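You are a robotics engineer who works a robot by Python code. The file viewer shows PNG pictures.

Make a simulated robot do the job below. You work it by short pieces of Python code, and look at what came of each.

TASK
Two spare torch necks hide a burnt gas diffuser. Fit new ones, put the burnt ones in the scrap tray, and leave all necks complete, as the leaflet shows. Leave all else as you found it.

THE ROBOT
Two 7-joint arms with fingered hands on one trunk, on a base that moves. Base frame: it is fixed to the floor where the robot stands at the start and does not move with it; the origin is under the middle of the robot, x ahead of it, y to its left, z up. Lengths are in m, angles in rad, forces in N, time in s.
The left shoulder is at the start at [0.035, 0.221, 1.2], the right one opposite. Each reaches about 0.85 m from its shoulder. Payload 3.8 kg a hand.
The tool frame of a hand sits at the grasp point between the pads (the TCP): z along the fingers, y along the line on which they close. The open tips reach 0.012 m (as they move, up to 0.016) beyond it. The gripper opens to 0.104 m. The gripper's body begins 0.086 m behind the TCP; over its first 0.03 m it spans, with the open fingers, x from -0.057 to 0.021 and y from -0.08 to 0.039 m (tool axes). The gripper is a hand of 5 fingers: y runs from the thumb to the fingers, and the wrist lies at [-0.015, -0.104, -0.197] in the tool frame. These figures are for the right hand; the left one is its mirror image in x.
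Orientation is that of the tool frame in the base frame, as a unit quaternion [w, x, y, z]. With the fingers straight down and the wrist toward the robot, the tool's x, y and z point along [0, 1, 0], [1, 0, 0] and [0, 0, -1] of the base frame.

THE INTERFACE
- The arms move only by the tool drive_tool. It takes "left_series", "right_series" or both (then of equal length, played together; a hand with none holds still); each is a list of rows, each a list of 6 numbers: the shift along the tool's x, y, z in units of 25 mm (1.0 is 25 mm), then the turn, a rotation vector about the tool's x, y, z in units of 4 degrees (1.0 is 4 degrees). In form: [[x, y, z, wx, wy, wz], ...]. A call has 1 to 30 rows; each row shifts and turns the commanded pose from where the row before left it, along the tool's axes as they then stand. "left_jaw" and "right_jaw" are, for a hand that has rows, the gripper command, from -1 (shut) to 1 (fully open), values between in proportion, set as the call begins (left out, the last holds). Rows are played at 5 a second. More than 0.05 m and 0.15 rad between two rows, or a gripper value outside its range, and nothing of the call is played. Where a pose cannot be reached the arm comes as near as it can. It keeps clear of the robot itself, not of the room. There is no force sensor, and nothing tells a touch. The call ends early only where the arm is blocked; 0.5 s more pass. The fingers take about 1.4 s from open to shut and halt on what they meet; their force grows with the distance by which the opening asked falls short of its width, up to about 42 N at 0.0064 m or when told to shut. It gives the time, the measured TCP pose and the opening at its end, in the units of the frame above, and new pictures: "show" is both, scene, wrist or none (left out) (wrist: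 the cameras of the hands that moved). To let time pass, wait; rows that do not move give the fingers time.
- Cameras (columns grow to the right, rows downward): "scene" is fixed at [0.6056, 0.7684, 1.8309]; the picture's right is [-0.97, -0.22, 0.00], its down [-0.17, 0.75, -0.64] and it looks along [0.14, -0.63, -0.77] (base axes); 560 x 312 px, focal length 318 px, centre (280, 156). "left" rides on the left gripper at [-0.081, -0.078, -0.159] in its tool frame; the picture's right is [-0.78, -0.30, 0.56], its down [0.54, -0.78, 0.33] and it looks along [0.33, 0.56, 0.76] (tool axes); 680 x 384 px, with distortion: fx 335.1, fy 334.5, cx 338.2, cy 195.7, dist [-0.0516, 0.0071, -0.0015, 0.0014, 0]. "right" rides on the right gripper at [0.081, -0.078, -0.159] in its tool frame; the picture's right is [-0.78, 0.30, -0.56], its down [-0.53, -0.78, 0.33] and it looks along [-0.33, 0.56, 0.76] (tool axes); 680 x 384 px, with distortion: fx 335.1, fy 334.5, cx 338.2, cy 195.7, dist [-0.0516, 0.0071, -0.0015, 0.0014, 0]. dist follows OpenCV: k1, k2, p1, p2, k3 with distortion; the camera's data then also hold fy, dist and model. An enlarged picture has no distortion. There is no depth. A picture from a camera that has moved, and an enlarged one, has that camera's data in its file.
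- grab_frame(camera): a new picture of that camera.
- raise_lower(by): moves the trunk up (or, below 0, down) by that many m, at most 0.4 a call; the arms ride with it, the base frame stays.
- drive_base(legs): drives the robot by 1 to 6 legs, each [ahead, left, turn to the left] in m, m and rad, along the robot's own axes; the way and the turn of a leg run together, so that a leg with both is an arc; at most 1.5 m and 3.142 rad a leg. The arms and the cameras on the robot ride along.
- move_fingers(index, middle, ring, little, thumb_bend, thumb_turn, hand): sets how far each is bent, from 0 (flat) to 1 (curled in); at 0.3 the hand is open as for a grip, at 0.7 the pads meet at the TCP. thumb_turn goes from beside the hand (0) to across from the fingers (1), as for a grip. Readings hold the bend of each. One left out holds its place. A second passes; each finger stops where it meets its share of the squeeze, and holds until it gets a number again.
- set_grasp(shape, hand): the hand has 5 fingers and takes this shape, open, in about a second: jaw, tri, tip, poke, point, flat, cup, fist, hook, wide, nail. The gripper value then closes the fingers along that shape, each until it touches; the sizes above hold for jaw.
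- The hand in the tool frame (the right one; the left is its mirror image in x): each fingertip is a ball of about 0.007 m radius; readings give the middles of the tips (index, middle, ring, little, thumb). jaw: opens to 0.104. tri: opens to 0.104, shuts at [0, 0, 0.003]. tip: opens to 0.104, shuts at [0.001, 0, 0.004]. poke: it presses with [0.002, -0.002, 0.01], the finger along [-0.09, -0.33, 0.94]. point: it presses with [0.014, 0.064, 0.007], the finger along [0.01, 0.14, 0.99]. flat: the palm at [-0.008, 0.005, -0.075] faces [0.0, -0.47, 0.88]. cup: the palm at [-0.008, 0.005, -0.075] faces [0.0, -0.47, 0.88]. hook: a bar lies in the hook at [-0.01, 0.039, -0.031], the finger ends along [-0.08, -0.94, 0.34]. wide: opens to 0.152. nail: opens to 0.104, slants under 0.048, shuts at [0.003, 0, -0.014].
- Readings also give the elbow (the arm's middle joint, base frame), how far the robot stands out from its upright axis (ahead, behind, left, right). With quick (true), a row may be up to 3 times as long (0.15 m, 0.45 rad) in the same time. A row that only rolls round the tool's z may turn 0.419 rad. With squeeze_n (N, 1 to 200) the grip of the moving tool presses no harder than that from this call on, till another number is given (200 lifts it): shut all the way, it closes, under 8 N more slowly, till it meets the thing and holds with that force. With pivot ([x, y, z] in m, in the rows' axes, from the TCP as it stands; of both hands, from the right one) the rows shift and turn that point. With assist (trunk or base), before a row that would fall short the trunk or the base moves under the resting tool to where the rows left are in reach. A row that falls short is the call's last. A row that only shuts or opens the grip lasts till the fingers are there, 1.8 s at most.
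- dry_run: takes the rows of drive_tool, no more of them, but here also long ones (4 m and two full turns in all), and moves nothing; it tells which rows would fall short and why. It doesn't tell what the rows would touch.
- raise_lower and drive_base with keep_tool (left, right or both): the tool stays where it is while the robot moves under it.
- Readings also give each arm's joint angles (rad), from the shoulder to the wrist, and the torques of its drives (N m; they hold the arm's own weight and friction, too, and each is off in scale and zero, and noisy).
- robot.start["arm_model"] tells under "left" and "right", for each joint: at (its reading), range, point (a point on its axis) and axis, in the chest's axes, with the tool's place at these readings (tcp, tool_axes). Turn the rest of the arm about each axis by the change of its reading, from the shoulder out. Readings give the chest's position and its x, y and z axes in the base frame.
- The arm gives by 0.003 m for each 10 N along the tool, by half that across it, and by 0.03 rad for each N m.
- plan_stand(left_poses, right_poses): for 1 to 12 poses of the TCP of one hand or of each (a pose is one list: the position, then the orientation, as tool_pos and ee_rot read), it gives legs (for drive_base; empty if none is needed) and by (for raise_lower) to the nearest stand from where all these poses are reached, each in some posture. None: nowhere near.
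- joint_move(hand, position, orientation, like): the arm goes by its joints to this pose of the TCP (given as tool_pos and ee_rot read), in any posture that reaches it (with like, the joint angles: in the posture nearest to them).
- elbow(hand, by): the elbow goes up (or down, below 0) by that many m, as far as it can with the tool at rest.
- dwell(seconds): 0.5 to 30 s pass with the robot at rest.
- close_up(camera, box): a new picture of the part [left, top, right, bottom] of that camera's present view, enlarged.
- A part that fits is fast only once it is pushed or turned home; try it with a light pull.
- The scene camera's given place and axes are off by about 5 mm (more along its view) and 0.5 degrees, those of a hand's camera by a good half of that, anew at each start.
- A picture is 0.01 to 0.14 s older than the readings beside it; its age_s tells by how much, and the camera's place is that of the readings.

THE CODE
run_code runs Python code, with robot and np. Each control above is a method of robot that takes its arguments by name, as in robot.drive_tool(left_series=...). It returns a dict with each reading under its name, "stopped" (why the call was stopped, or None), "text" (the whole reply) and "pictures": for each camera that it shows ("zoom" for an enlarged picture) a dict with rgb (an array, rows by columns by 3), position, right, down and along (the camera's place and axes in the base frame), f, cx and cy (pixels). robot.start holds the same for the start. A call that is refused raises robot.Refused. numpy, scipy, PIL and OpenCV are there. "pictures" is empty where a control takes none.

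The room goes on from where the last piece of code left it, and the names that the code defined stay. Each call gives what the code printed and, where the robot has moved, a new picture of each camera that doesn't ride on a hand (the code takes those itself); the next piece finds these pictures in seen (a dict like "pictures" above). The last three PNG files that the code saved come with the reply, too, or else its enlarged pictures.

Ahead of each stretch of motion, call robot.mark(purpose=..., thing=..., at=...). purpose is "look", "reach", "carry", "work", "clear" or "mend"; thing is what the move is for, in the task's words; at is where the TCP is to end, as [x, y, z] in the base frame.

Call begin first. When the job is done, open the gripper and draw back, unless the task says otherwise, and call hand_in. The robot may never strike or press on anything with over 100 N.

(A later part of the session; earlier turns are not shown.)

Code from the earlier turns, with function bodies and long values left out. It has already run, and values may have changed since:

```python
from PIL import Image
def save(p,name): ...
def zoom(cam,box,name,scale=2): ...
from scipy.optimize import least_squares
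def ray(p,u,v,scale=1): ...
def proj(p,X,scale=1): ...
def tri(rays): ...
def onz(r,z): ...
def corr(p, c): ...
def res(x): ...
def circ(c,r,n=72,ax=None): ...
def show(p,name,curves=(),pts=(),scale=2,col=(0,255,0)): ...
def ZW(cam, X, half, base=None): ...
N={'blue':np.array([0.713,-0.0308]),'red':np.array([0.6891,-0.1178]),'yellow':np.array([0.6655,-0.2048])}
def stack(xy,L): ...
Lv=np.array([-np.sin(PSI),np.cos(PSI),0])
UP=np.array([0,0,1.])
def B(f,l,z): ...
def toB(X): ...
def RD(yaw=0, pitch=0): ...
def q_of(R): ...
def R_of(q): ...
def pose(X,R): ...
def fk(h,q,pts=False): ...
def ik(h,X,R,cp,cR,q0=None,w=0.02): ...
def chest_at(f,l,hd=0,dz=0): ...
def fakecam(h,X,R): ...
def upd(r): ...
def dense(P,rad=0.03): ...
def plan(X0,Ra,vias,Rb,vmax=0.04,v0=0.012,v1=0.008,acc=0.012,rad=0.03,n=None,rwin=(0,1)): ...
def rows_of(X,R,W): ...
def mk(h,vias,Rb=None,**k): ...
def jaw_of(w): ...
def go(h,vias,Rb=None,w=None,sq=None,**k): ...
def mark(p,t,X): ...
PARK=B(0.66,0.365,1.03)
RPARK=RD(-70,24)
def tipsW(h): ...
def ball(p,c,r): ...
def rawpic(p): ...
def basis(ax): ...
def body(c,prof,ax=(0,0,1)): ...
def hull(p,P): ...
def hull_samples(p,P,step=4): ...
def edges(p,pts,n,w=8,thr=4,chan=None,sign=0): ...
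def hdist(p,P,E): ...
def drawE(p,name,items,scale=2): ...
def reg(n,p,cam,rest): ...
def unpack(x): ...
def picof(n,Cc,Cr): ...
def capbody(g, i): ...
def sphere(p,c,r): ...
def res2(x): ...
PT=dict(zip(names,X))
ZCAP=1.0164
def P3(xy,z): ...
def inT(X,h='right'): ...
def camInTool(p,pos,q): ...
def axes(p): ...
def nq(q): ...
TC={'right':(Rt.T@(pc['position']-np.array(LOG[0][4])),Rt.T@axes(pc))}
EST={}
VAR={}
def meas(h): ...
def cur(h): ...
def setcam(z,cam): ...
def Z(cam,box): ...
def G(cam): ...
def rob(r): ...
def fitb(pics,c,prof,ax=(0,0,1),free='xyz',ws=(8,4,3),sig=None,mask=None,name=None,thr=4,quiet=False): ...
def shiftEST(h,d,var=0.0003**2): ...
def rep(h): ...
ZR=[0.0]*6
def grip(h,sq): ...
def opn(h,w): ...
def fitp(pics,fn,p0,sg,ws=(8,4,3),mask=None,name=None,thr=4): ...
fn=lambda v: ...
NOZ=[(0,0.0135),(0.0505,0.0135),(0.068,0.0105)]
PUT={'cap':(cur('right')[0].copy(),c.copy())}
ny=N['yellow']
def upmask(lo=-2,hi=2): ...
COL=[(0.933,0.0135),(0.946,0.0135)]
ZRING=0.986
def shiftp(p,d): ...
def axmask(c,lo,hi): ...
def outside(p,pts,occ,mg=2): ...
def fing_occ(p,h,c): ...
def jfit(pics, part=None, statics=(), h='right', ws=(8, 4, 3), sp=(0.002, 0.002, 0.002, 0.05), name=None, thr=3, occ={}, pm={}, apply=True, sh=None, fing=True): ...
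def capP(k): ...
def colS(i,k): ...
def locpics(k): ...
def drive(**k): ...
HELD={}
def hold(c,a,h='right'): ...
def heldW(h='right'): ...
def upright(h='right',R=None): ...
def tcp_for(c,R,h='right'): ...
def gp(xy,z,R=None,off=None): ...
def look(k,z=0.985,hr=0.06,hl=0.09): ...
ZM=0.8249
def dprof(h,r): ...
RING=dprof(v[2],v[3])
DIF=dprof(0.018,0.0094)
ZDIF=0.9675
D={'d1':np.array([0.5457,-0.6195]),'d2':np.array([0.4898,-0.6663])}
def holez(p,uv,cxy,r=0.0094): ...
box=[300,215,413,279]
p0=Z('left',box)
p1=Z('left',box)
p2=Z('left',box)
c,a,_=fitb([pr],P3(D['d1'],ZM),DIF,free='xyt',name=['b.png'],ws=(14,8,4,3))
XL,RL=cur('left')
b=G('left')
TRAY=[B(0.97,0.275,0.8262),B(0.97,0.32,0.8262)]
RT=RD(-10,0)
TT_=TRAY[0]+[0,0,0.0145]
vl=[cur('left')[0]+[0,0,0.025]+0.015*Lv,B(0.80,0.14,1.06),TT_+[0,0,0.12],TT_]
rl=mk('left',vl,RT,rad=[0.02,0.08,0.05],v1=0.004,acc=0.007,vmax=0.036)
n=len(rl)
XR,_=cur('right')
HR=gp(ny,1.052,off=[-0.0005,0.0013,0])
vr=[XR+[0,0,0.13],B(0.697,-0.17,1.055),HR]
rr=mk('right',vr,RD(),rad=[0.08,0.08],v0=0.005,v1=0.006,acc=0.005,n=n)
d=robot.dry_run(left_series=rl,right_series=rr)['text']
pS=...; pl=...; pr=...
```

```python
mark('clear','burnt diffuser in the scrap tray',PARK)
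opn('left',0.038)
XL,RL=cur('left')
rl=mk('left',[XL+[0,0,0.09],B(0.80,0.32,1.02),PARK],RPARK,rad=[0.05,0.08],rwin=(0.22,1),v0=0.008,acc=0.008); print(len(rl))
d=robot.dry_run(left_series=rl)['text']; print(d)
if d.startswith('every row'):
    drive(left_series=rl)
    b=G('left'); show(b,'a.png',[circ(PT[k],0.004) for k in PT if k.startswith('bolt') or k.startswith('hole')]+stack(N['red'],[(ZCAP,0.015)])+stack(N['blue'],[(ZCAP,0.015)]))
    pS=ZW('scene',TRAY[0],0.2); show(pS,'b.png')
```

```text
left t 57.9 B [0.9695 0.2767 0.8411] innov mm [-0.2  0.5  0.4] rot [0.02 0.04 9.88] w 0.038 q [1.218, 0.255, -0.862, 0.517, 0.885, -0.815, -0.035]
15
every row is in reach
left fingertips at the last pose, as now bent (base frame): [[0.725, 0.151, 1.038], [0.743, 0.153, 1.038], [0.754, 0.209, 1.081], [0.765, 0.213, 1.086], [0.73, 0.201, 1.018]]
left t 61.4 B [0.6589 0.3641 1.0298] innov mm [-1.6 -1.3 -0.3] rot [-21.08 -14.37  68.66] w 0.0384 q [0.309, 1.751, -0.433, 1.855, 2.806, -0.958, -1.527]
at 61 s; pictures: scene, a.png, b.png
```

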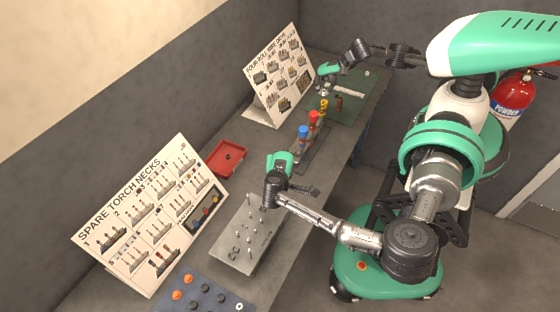

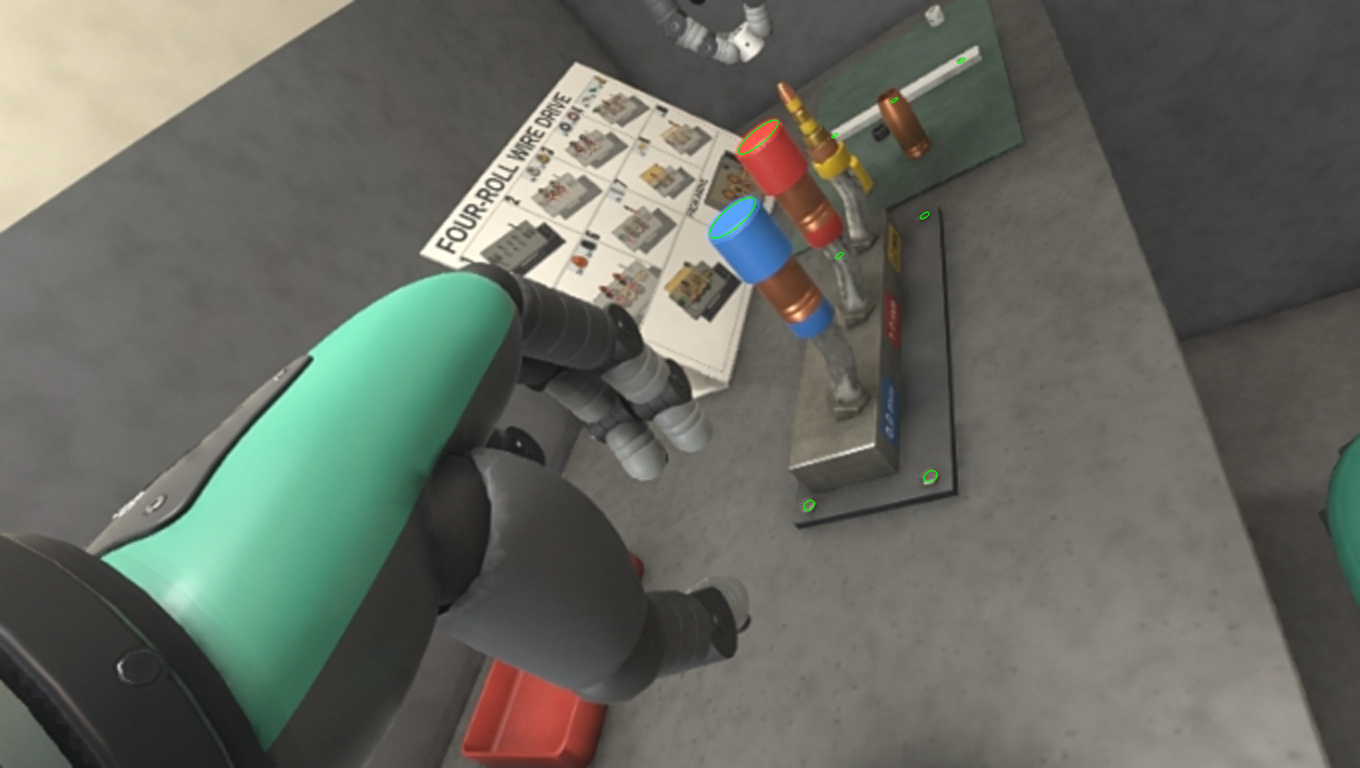

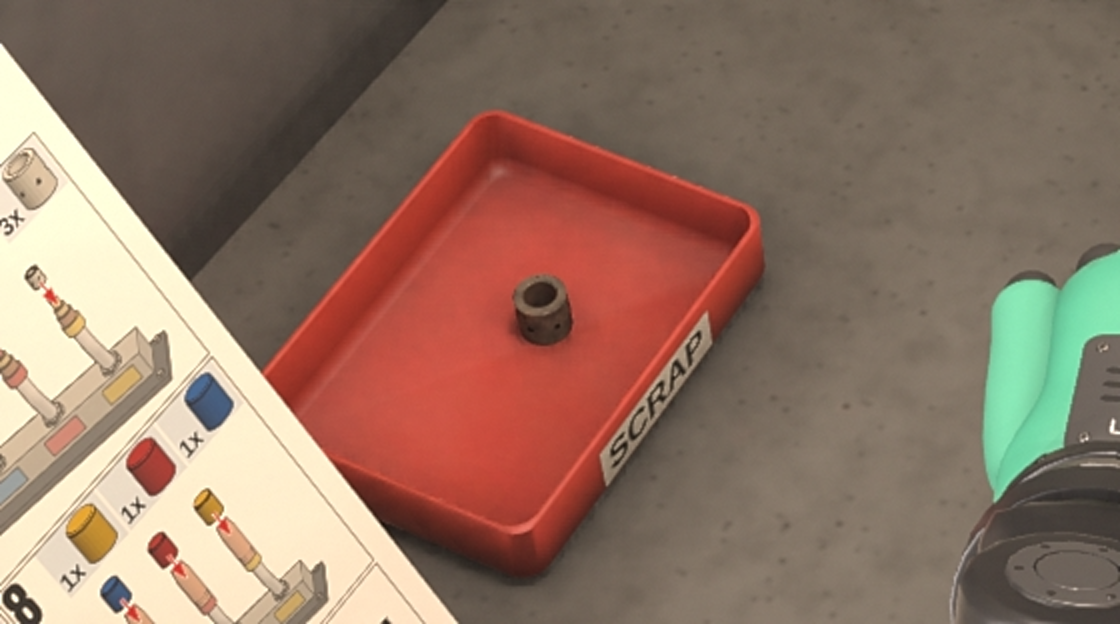

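```python
def locleft(items,name=None):
    # items: (picture, body, mask)
    sg=np.array([0.001]*3+[0.0015]*3); u=np.zeros(6)
    for w in (10,5,3):
        Es=[]
        for p,P,m in items:
            q=corr(p,u*sg); pts,nn=hull_samples(q,P,4)
            if m is not None: k=m(q,pts,nn); pts,nn=pts[k],nn[k]
            Es.append(edges(q,pts,nn,w=w))
        sc_=max(0.6,w/5)
        u=least_squares(lambda u: np.r_[np.concatenate([rob(hdist(corr(p,u*sg),P,E)/sc_)*0.5 for (p,P,m),E in zip(items,Es) if len(E)]),u],u,jac='3-point').x
    print('left corr',u*sg,[(int((np.abs(hdist(corr(p,u*sg),P,E))<0.8).sum()),len(E)) for (p,P,m),E in zip(items,Es) if len(E)])
    q=corr(items[0][0],u*sg); Rl=axes(q)@TC['left'][1].T; EST['left']=(q['position']-Rl@TC['left'][0],Rl); VAR['left']=0.0002**2
def colP(k): return body(P3(N[k],0),COL)
def colM(k): return axmask(P3(N[k],0.94),-2,0.25)
pa=Z('left',[335,40,485,180]); pb=Z('left',[410,0,523,90])
locleft([(pa,capP('blue'),None),(pa,capP('red'),None)]+[(pa,colP(k),colM(k)) for k in N]+[(pb,body(PUT['nozzle'][1],NOZ),None)])
TIPB=[(0.99,0.0048),(1.0024,0.0048),(1.0103,0.0027)]
def tipS(i,k): return (i,body(P3(N[k],0),TIPB),axmask(P3(N[k],1.0),-0.3,2))
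def look(k,z=0.985,hr=0.06,hl=0.09,zr=None):
    pics=[ZW('right',P3(N[k],z-0.012 if zr is None else zr),hr),ZW('left',P3(N[k],z),hl),ZW('scene',P3(N[k],z),0.18)]
    st=[colS(0,k),colS(1,k)]; pm={}
    lp=locpics(k)
    if lp: pics.append(lp[0]); st.append((3,lp[1],None)); pm[3]=False
    return pics,st,pm
pics,st,pm=look('yellow',z=1.005,hr=0.07,hl=0.13,zr=1.0)
c,a=heldW(); c,a=jfit(pics,(c,DIF,a),st+[tipS(0,'yellow'),tipS(1,'yellow')],pm=pm,name=['a.png','b.png','c.png'],ws=(12,6,3,3)); print('err mm',(toB(c-P3(ny,c[2]))*1000).round(2))
```

```text
left corr [ 0.0009  0.0006 -0.      0.001  -0.0003 -0.0006] [(83, 86), (74, 76), (29, 33), (19, 29), (22, 26), (82, 98)]
 hand shift mm [ 1.28 -0.27  0.1 ] other cam [-0.04 -0.08  0.15] [('rp', 54, 57), ('lp', 25, 27), ('sp', 16, 16), ('rs', 34, 58), ('ls', 20, 35), ('rs', 163, 175), ('rs', 28, 37), ('ls', 27, 30)]
 part B [ 0.7001 -0.0201  1.039 ] tilt [2.91 0.6 ] in tool [0.0003 0.001  0.0142] TCP [ 0.6992 -0.0204  1.0532]
err mm [2.25 0.72 0.  ]
at 61 s; pictures: a.png, b.png, c.png
```

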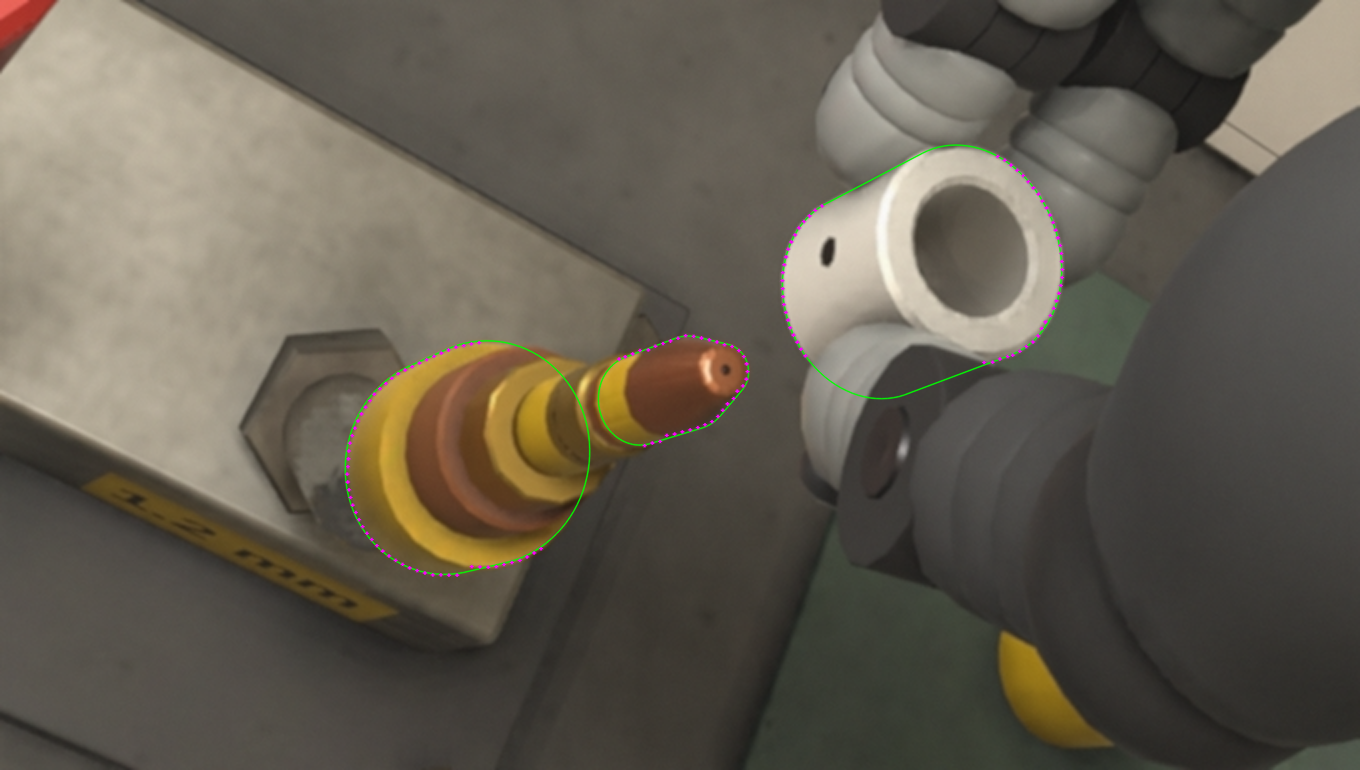

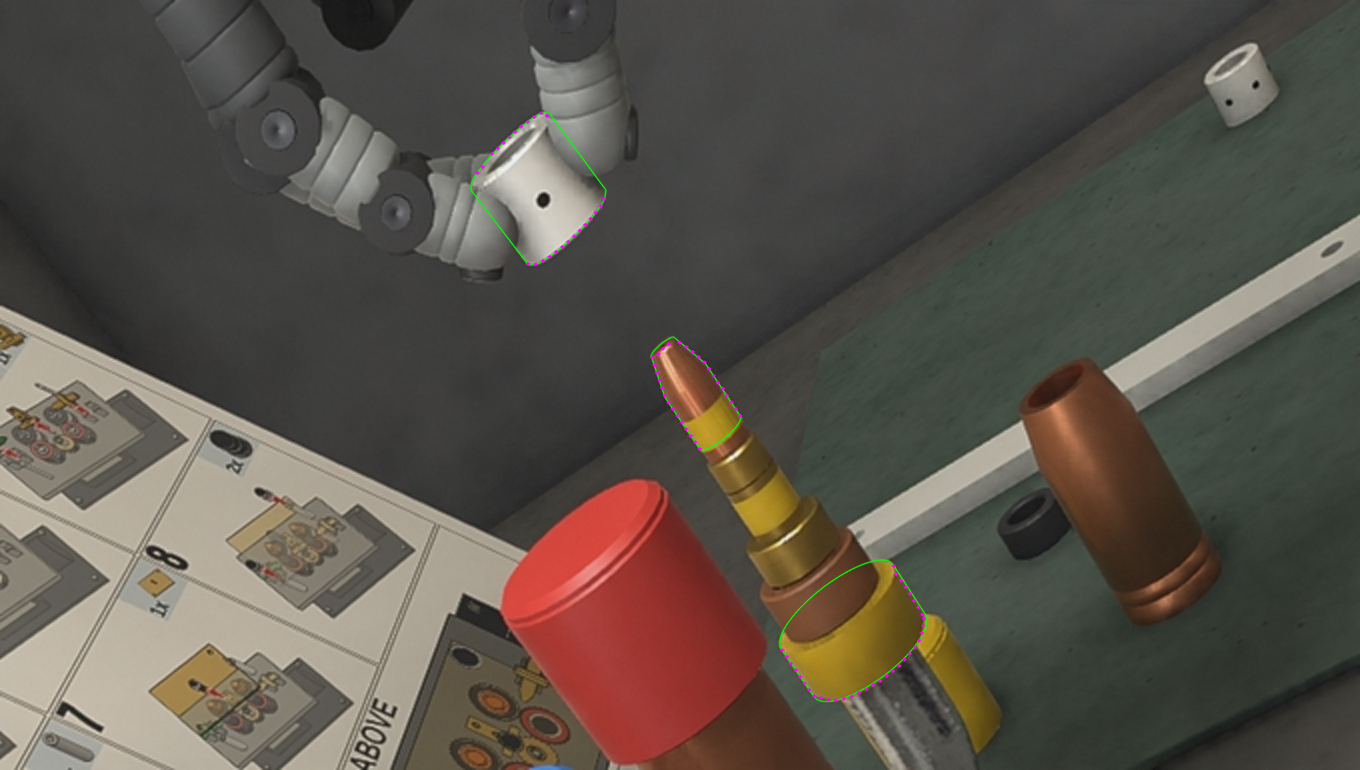

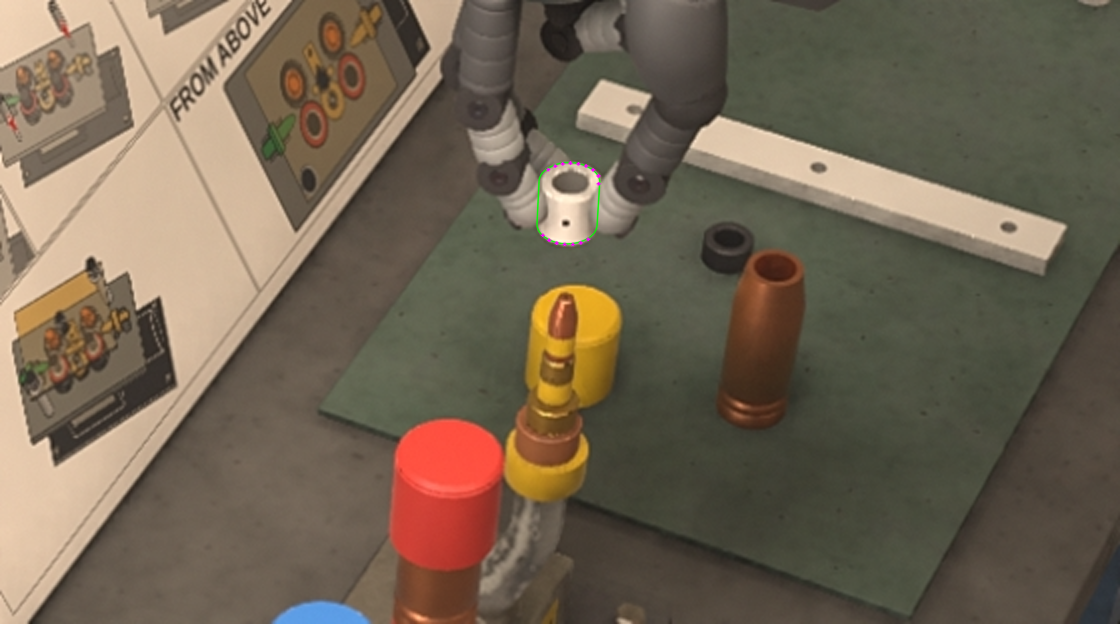

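```python
hold(c,a); Rn=upright(); T=tcp_for(P3(ny,1.007),Rn)
mark('carry','new diffuser onto the yellow neck',tcp_for(P3(ny,ZDIF),Rn))
go('right',[T+[0,0,0.012],T],Rn,rad=0.01,vmax=0.012,v0=0.006,v1=0.003,acc=0.004,rwin=(0,0.6))
def measure(k,prof,z,name=['a.png','b.png'],tip=False,thr=3,ws=(8,4,3),hr=0.06,hl=0.09,zr=None,sp=(0.0015,0.0015,0.0015,0.03)):
    pics,st,pm=look(k,z=z,hr=hr,hl=hl,zr=zr)
    if tip: st=st+[tipS(0,k),tipS(1,k)]
    c,a=heldW(); c,a=jfit(pics,(c,prof,a),st,pm=pm,name=name,ws=ws,thr=thr,sp=sp); print(' err mm',(toB(c-P3(N[k],c[2]))*1000).round(2)[:2],'z',round(c[2],4)); hold(c,a); return c,a
c,a=measure('yellow',DIF,0.99)
```

```text
right t 62.5 B [ 0.696  -0.0212  1.0211] innov mm [-0.5  0.2 -0.1] rot [-2.75  0.63  0.21] w 0.0099 q [1.072, 0.674, -0.948, 2.222, 0.637, -1.766, 1.133]
 hand shift mm [ 0.1   0.52 -0.15] other cam [-0.11 -0.03 -0.02] [('rp', 60, 67), ('lp', 38, 42), ('sp', 15, 16), ('rs', 56, 70), ('ls', 25, 37), ('rs', 165, 179)]
 part B [ 0.6975 -0.02    1.0076] tilt [-0.72  0.92] in tool [0.0005 0.0007 0.0134] TCP [ 0.6961 -0.0207  1.0209]
 err mm [-0.37  0.8 ] z 1.0076
at 63 s; pictures: scene, a.png, b.png
```

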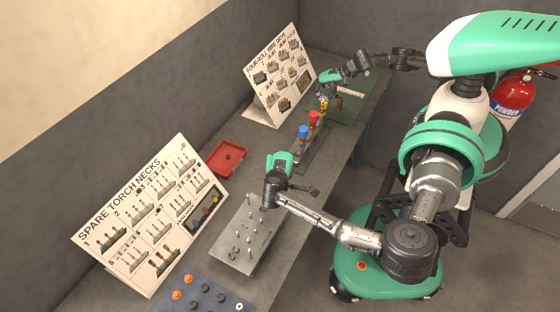

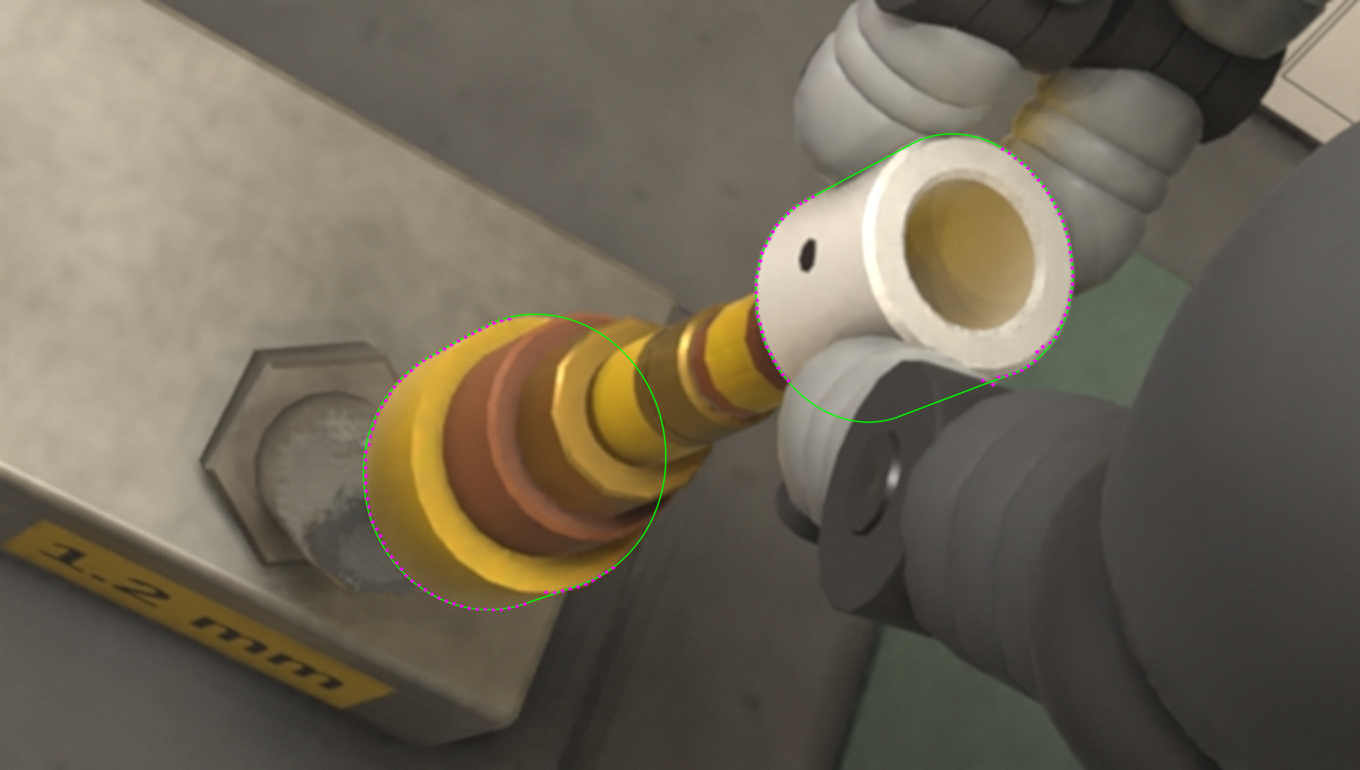

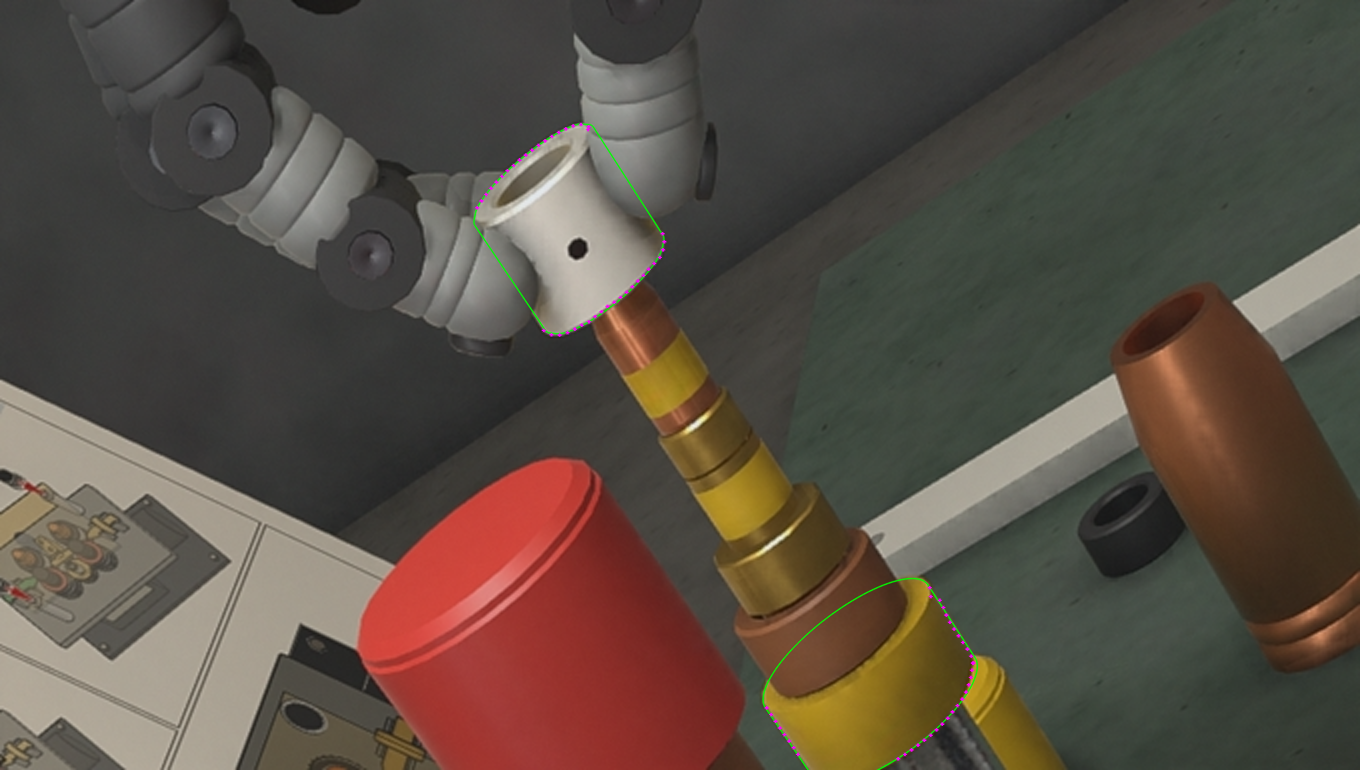

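```python
DIF=dprof(0.018,0.00952)
c,a=measure('yellow',DIF,0.99,name=None,ws=(4,3))
Rn=upright(R=cur('right')[1]); T=tcp_for(P3(ny,0.9715),Rn)
go('right',[tcp_for(P3(ny,1.001),Rn),T],Rn,rad=0.003,vmax=0.006,v0=0.004,v1=0.003,acc=0.002,rwin=(0,0.2))
c,a=measure('yellow',DIF,0.98)
```

```text
hand shift mm [-0.01 -0.    0.02] other cam [-0.09 -0.01 -0.02] [('rp', 59, 67), ('lp', 28, 42), ('sp', 15, 16), ('rs', 53, 70), ('ls', 24, 37), ('rs', 171, 181)]
 part B [ 0.6977 -0.0203  1.0074] tilt [-1.49  2.36] in tool [0.0002 0.0009 0.0136] TCP [ 0.6961 -0.0207  1.0209]
 err mm [-0.19  0.5 ] z 1.0074
right t 64.2 B [ 0.6966 -0.0219  0.9845] innov mm [-0.3 -0.3 -1.3] rot [-1.4   3.09  0.2 ] w 0.01 q [0.997, 0.726, -0.972, 2.213, 0.614, -1.651, 1.155]
 hand shift mm [ 0.02 -0.23  0.04] other cam [-0.28 -0.07 -0.04] [('rp', 45, 51), ('lp', 18, 36), ('sp', 12, 14), ('rs', 37, 71), ('ls', 35, 51), ('rs', 164, 185)]
 part B [ 0.6976 -0.0208  0.9712] tilt [ 0.78 -1.38] in tool [0.0006 0.0007 0.0134] TCP [ 0.6966 -0.0221  0.9846]
 err mm [-0.21  0.04] z 0.9712
at 64 s; pictures: scene, a.png, b.png
```

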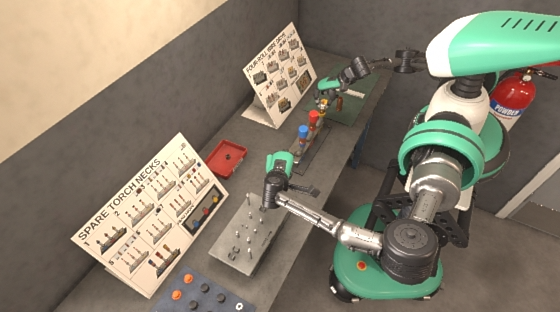

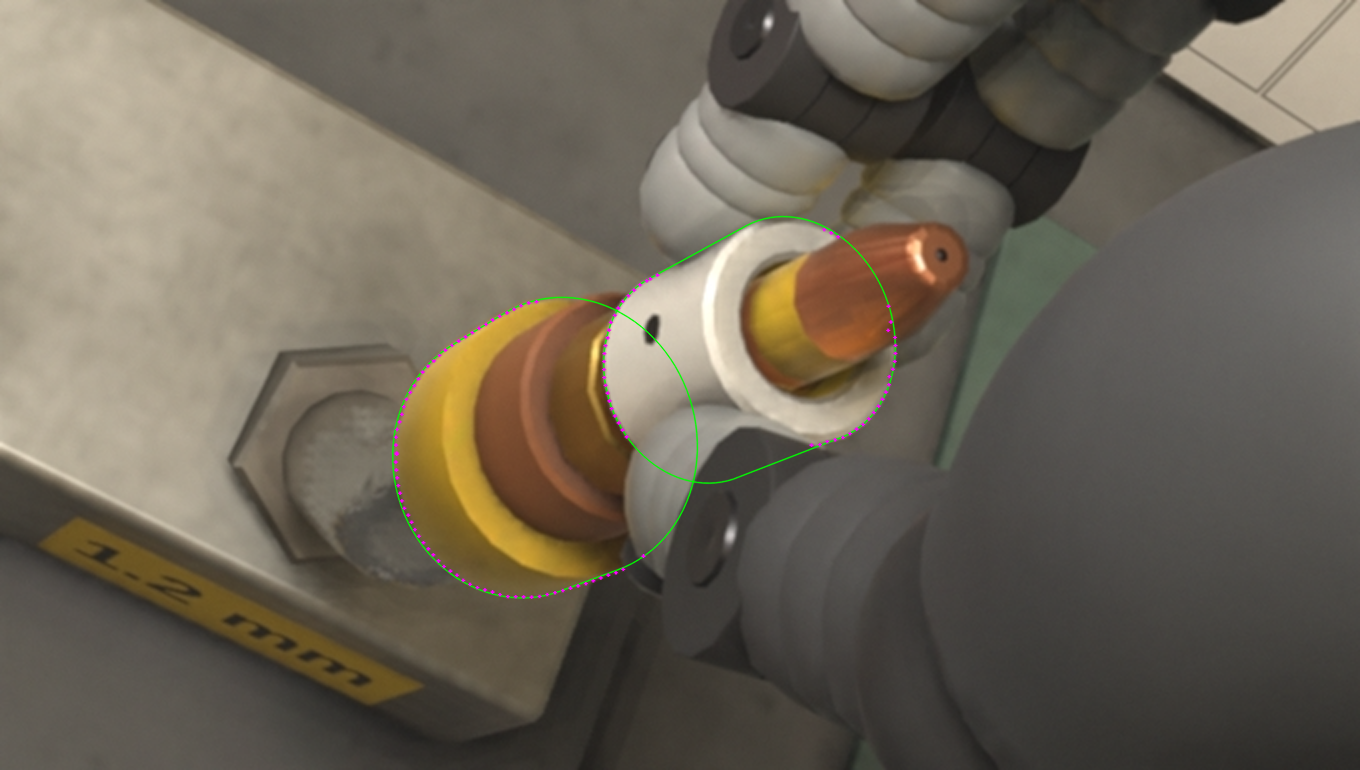

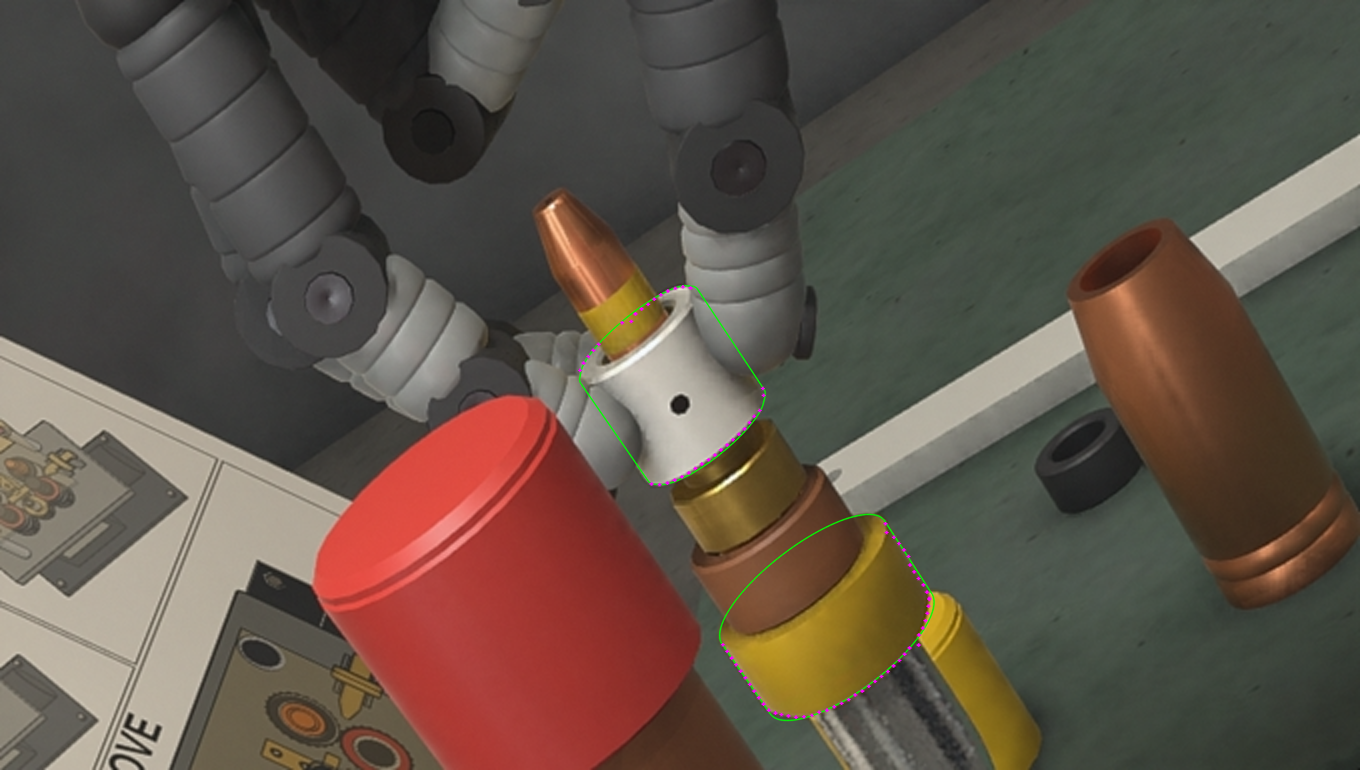

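```python
DIF=dprof(0.018,0.00935)
Rn=upright(R=cur('right')[1]); T=tcp_for(P3(ny,0.9645),Rn)
mark('work','new diffuser on the yellow neck',T)
go('right',[T],Rn,n=3,vmax=0.003,v0=0.003,v1=0.003)
HELD['right']=(HELD['right'][0]-[0,0,0.001],HELD['right'][1])
c,a=measure('yellow',DIF,0.98)
```

```text
right t 65.1 B [ 0.6966 -0.022   0.9785] innov mm [ 0.  -0.9  2.3] rot [-2.19  1.75  0.17] w 0.0105 q [0.998, 0.716, -0.997, 2.213, 0.578, -1.658, 1.155]
 hand shift mm [0.45 0.56 1.8 ] other cam [-0.45 -0.17  0.03] [('rp', 35, 45), ('lp', 32, 38), ('sp', 15, 16), ('rs', 46, 70), ('ls', 25, 51), ('rs', 161, 184)]
 part B [ 0.6977 -0.0205  0.9678] tilt [ 0.19 -0.77] in tool [0.0006 0.0002 0.0125] TCP [ 0.6971 -0.0215  0.9803]
 err mm [-0.14  0.35] z 0.9678
at 65 s; pictures: scene, a.png, b.png
```

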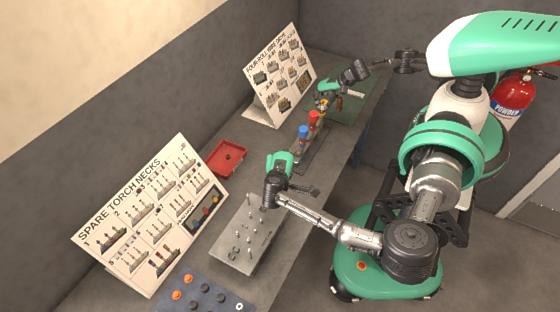

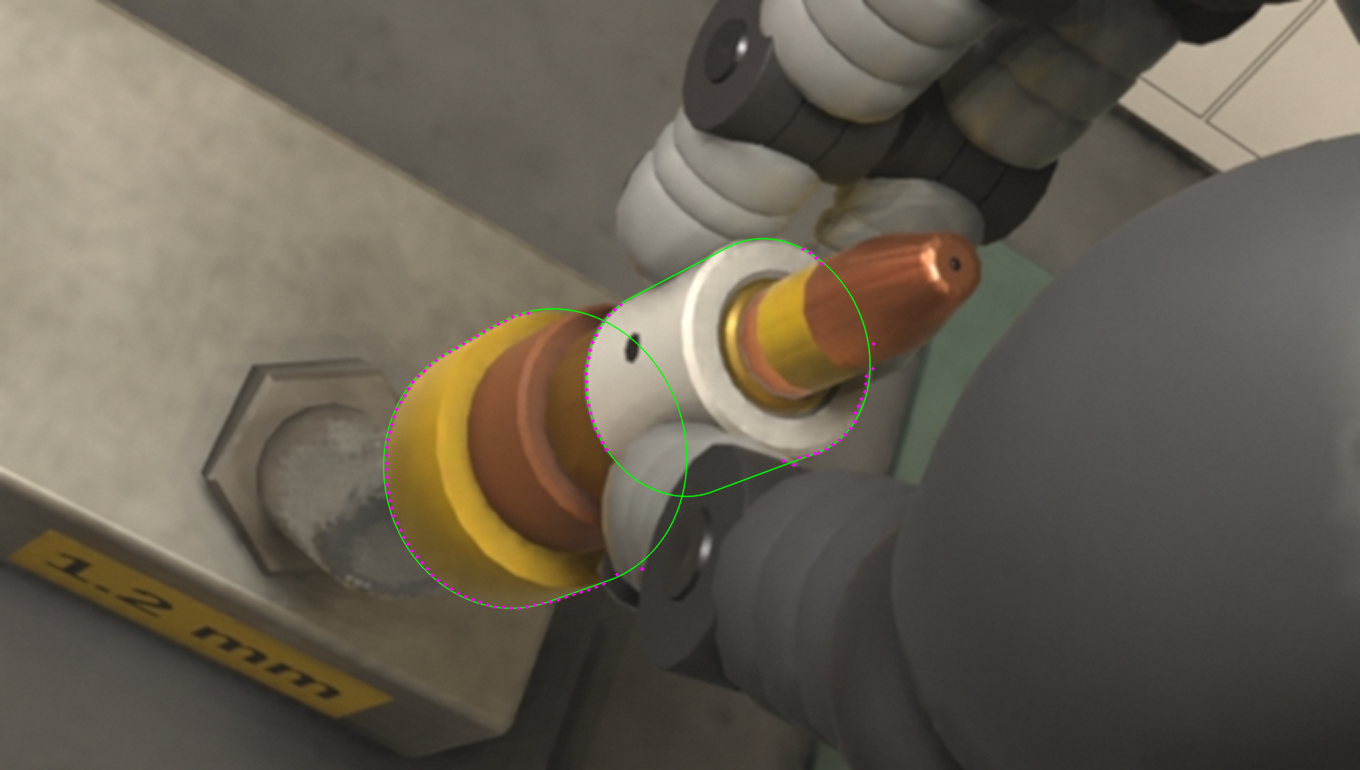

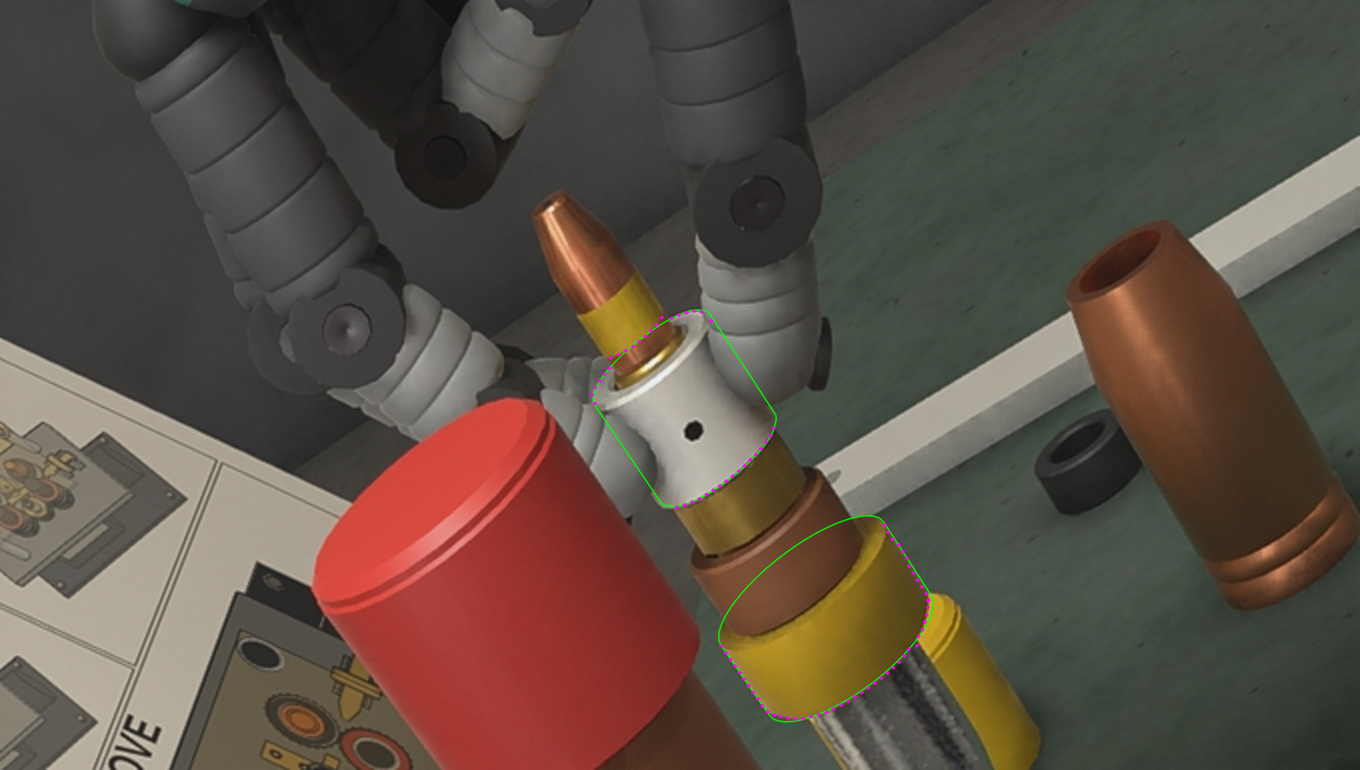

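```python
EST['right']=(T.copy(),cur('right')[1]); VAR['right']=0.001**2
mark('clear','new diffuser on the yellow neck',P3(T,1.04))
opn('right',0.04)
pL=ZW('left',P3(ny,0.98),0.075); show(pL,'a.png')
X,R=cur('right'); T=gp(PUT['ring'][1],ZM+0.0118,off=[-0.0005,0.001,0])
mark('reach','black ring of the yellow neck',T)
go('right',[P3(X,1.05),B(0.715,-0.22,1.03),T+[0,0,0.11],T],RD(),rad=[0.025,0.08,0.05],v0=0.008,v1=0.003,acc=0.005)
pr=ZW('right',cur('right')[0]-[0,0,0.005],0.05)
c,a,_=fitb([pr],PUT['ring'][1],RING,free='xy',name=['b.png'],ws=(14,8,4,3),thr=1.5); print('ring in tool',inT(c))
```

```text
right t 66.7 B [ 0.6964 -0.0222  0.9777] innov mm [-0.2 -0.6 -0.3] rot [-2.13  1.73  0.15] w 0.0387 q [0.995, 0.717, -0.998, 2.211, 0.576, -1.655, 1.155]
right t 70.7 B [ 0.7186 -0.2797  0.8371] innov mm [-0.4  0.1  0.6] rot [-0.01  0.35 -0.05] w 0.0389 q [0.518, 1.332, -0.81, 1.943, 0.771, -0.801, 0.792]
fit c [ 0.6216 -0.4601  0.8249] B [ 0.7208 -0.2802  0.8249] tilt(f,l)deg [-0. -0.] dr 0.0 inl [(104, 110)]
ring in tool [-0.0005  0.0022  0.0122]
at 71 s; pictures: scene, a.png, b.png
```

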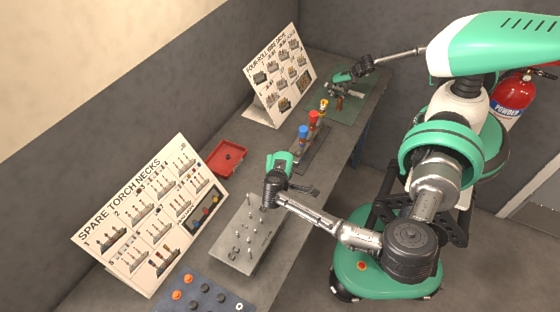

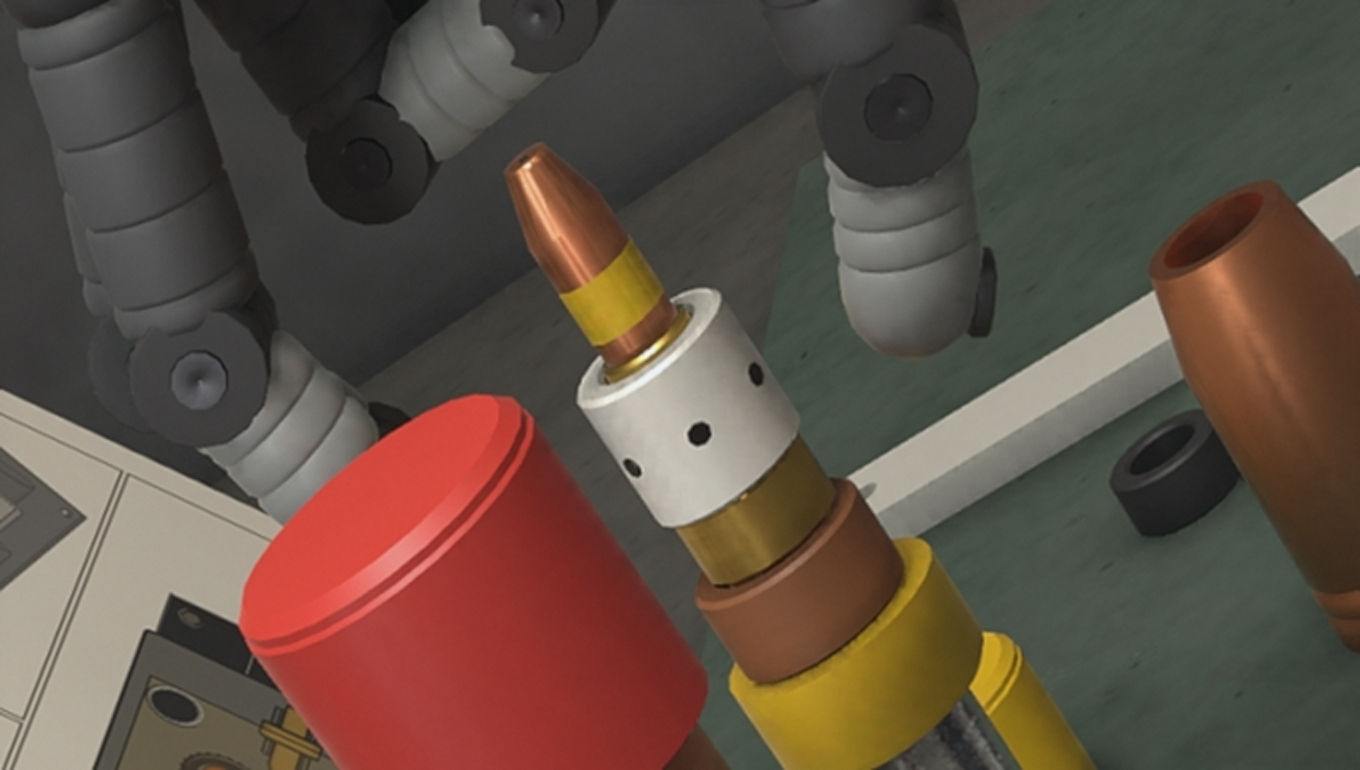

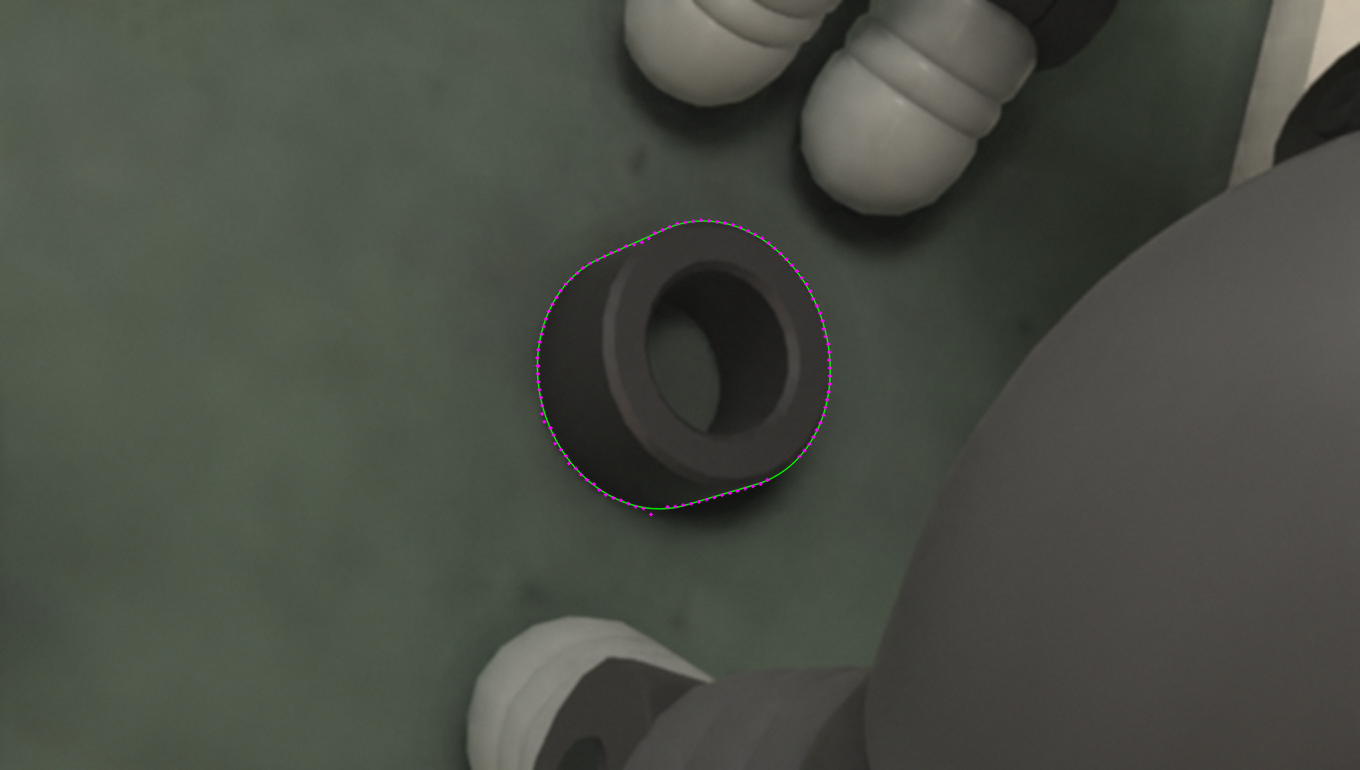

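```python
mark('reach','black ring of the yellow neck',cur('right')[0])
r=drive(right_series=[[0,0.001/0.025,0.0007/0.025,0,0,0],ZR,ZR,ZR,ZR],right_jaw=-1,squeeze_n=10); print(np.array(r['right_fingertips'])[[0,1,4]])
pr=ZW('right',cur('right')[0]-[0,0,0.005],0.05)
c,a=jfit([pr],(cur('right')[0]+cur('right')[1]@np.array([-0.0005,0.001,0.0112]),RING,UP),sp=(0.0015,0.0015,0.0005,0.04),thr=1.5,sh=1e-6,apply=False,name=['a.png']); hold(c,a)
```

```text
right t 72.2 B [ 0.7192 -0.28    0.8367] innov mm [-0.8 -0.6  0.6] rot [ 0.    0.36 -0.07] w 0.0129 q [0.52, 1.332, -0.81, 1.939, 0.773, -0.799, 0.789]
[[ 0.0093  0.0119  0.0041]
 [-0.0101  0.0132  0.0036]
 [ 0.0006 -0.0159  0.0028]]
 hand shift mm [0. 0. 0.] other cam [0. 0. 0.] [('rp', 53, 67)]
 part B [ 0.719  -0.2805  0.8253] tilt [0.12 0.69] in tool [-0.0006 -0.0002  0.0114] TCP [ 0.7192 -0.28    0.8367]
at 72 s; pictures: scene, a.png
```

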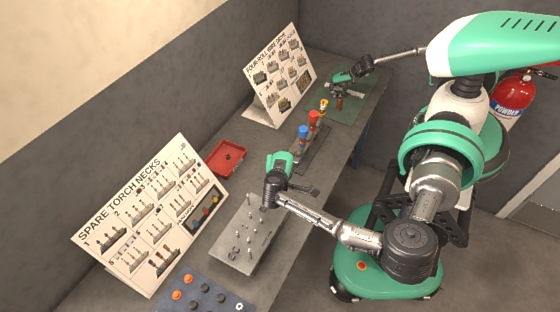

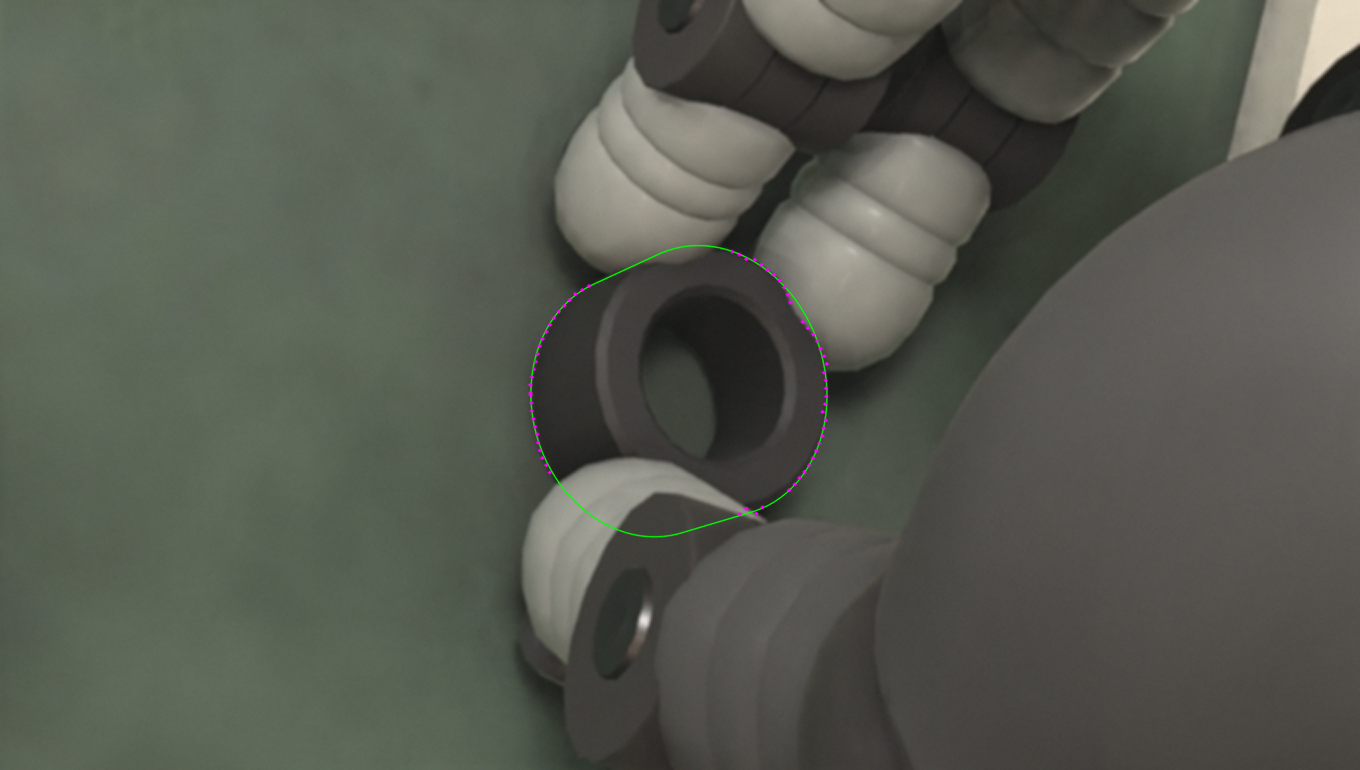

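```python
X,R=cur('right'); T=tcp_for(P3(ny,1.015),RD())
mark('carry','black ring onto the yellow neck',tcp_for(P3(ny,ZRING),RD()))
go('right',[X+[0,0,0.15],B(0.70,-0.12,1.055),P3(T,1.055),T],RD(),rad=[0.07,0.06,0.02],v0=0.005,v1=0.003,acc=0.006)
c,a=measure('yellow',RING,0.995,thr=1.5,tip=False,ws=(12,6,3,3))
```

```text
right t 76.0 B [ 0.6995 -0.02    1.0245] innov mm [ 2.   0.4 -2.8] rot [ 0.03 -0.43  0.  ] w 0.0118 q [1.119, 0.644, -0.955, 2.164, 0.696, -1.796, 1.112]
 hand shift mm [0.68 0.39 0.23] other cam [-0.08 -0.02 -0.03] [('rp', 49, 60), ('lp', 21, 31), ('sp', 11, 13), ('rs', 35, 69), ('ls', 15, 29), ('rs', 169, 177)]
 part B [ 0.7009 -0.0208  1.013 ] tilt [ 1.37 -0.07] in tool [-0.0011  0.0008  0.0117] TCP [ 0.7002 -0.0196  1.0247]
 err mm [3.08 0.03] z 1.013
at 76 s; pictures: scene, a.png, b.png
```

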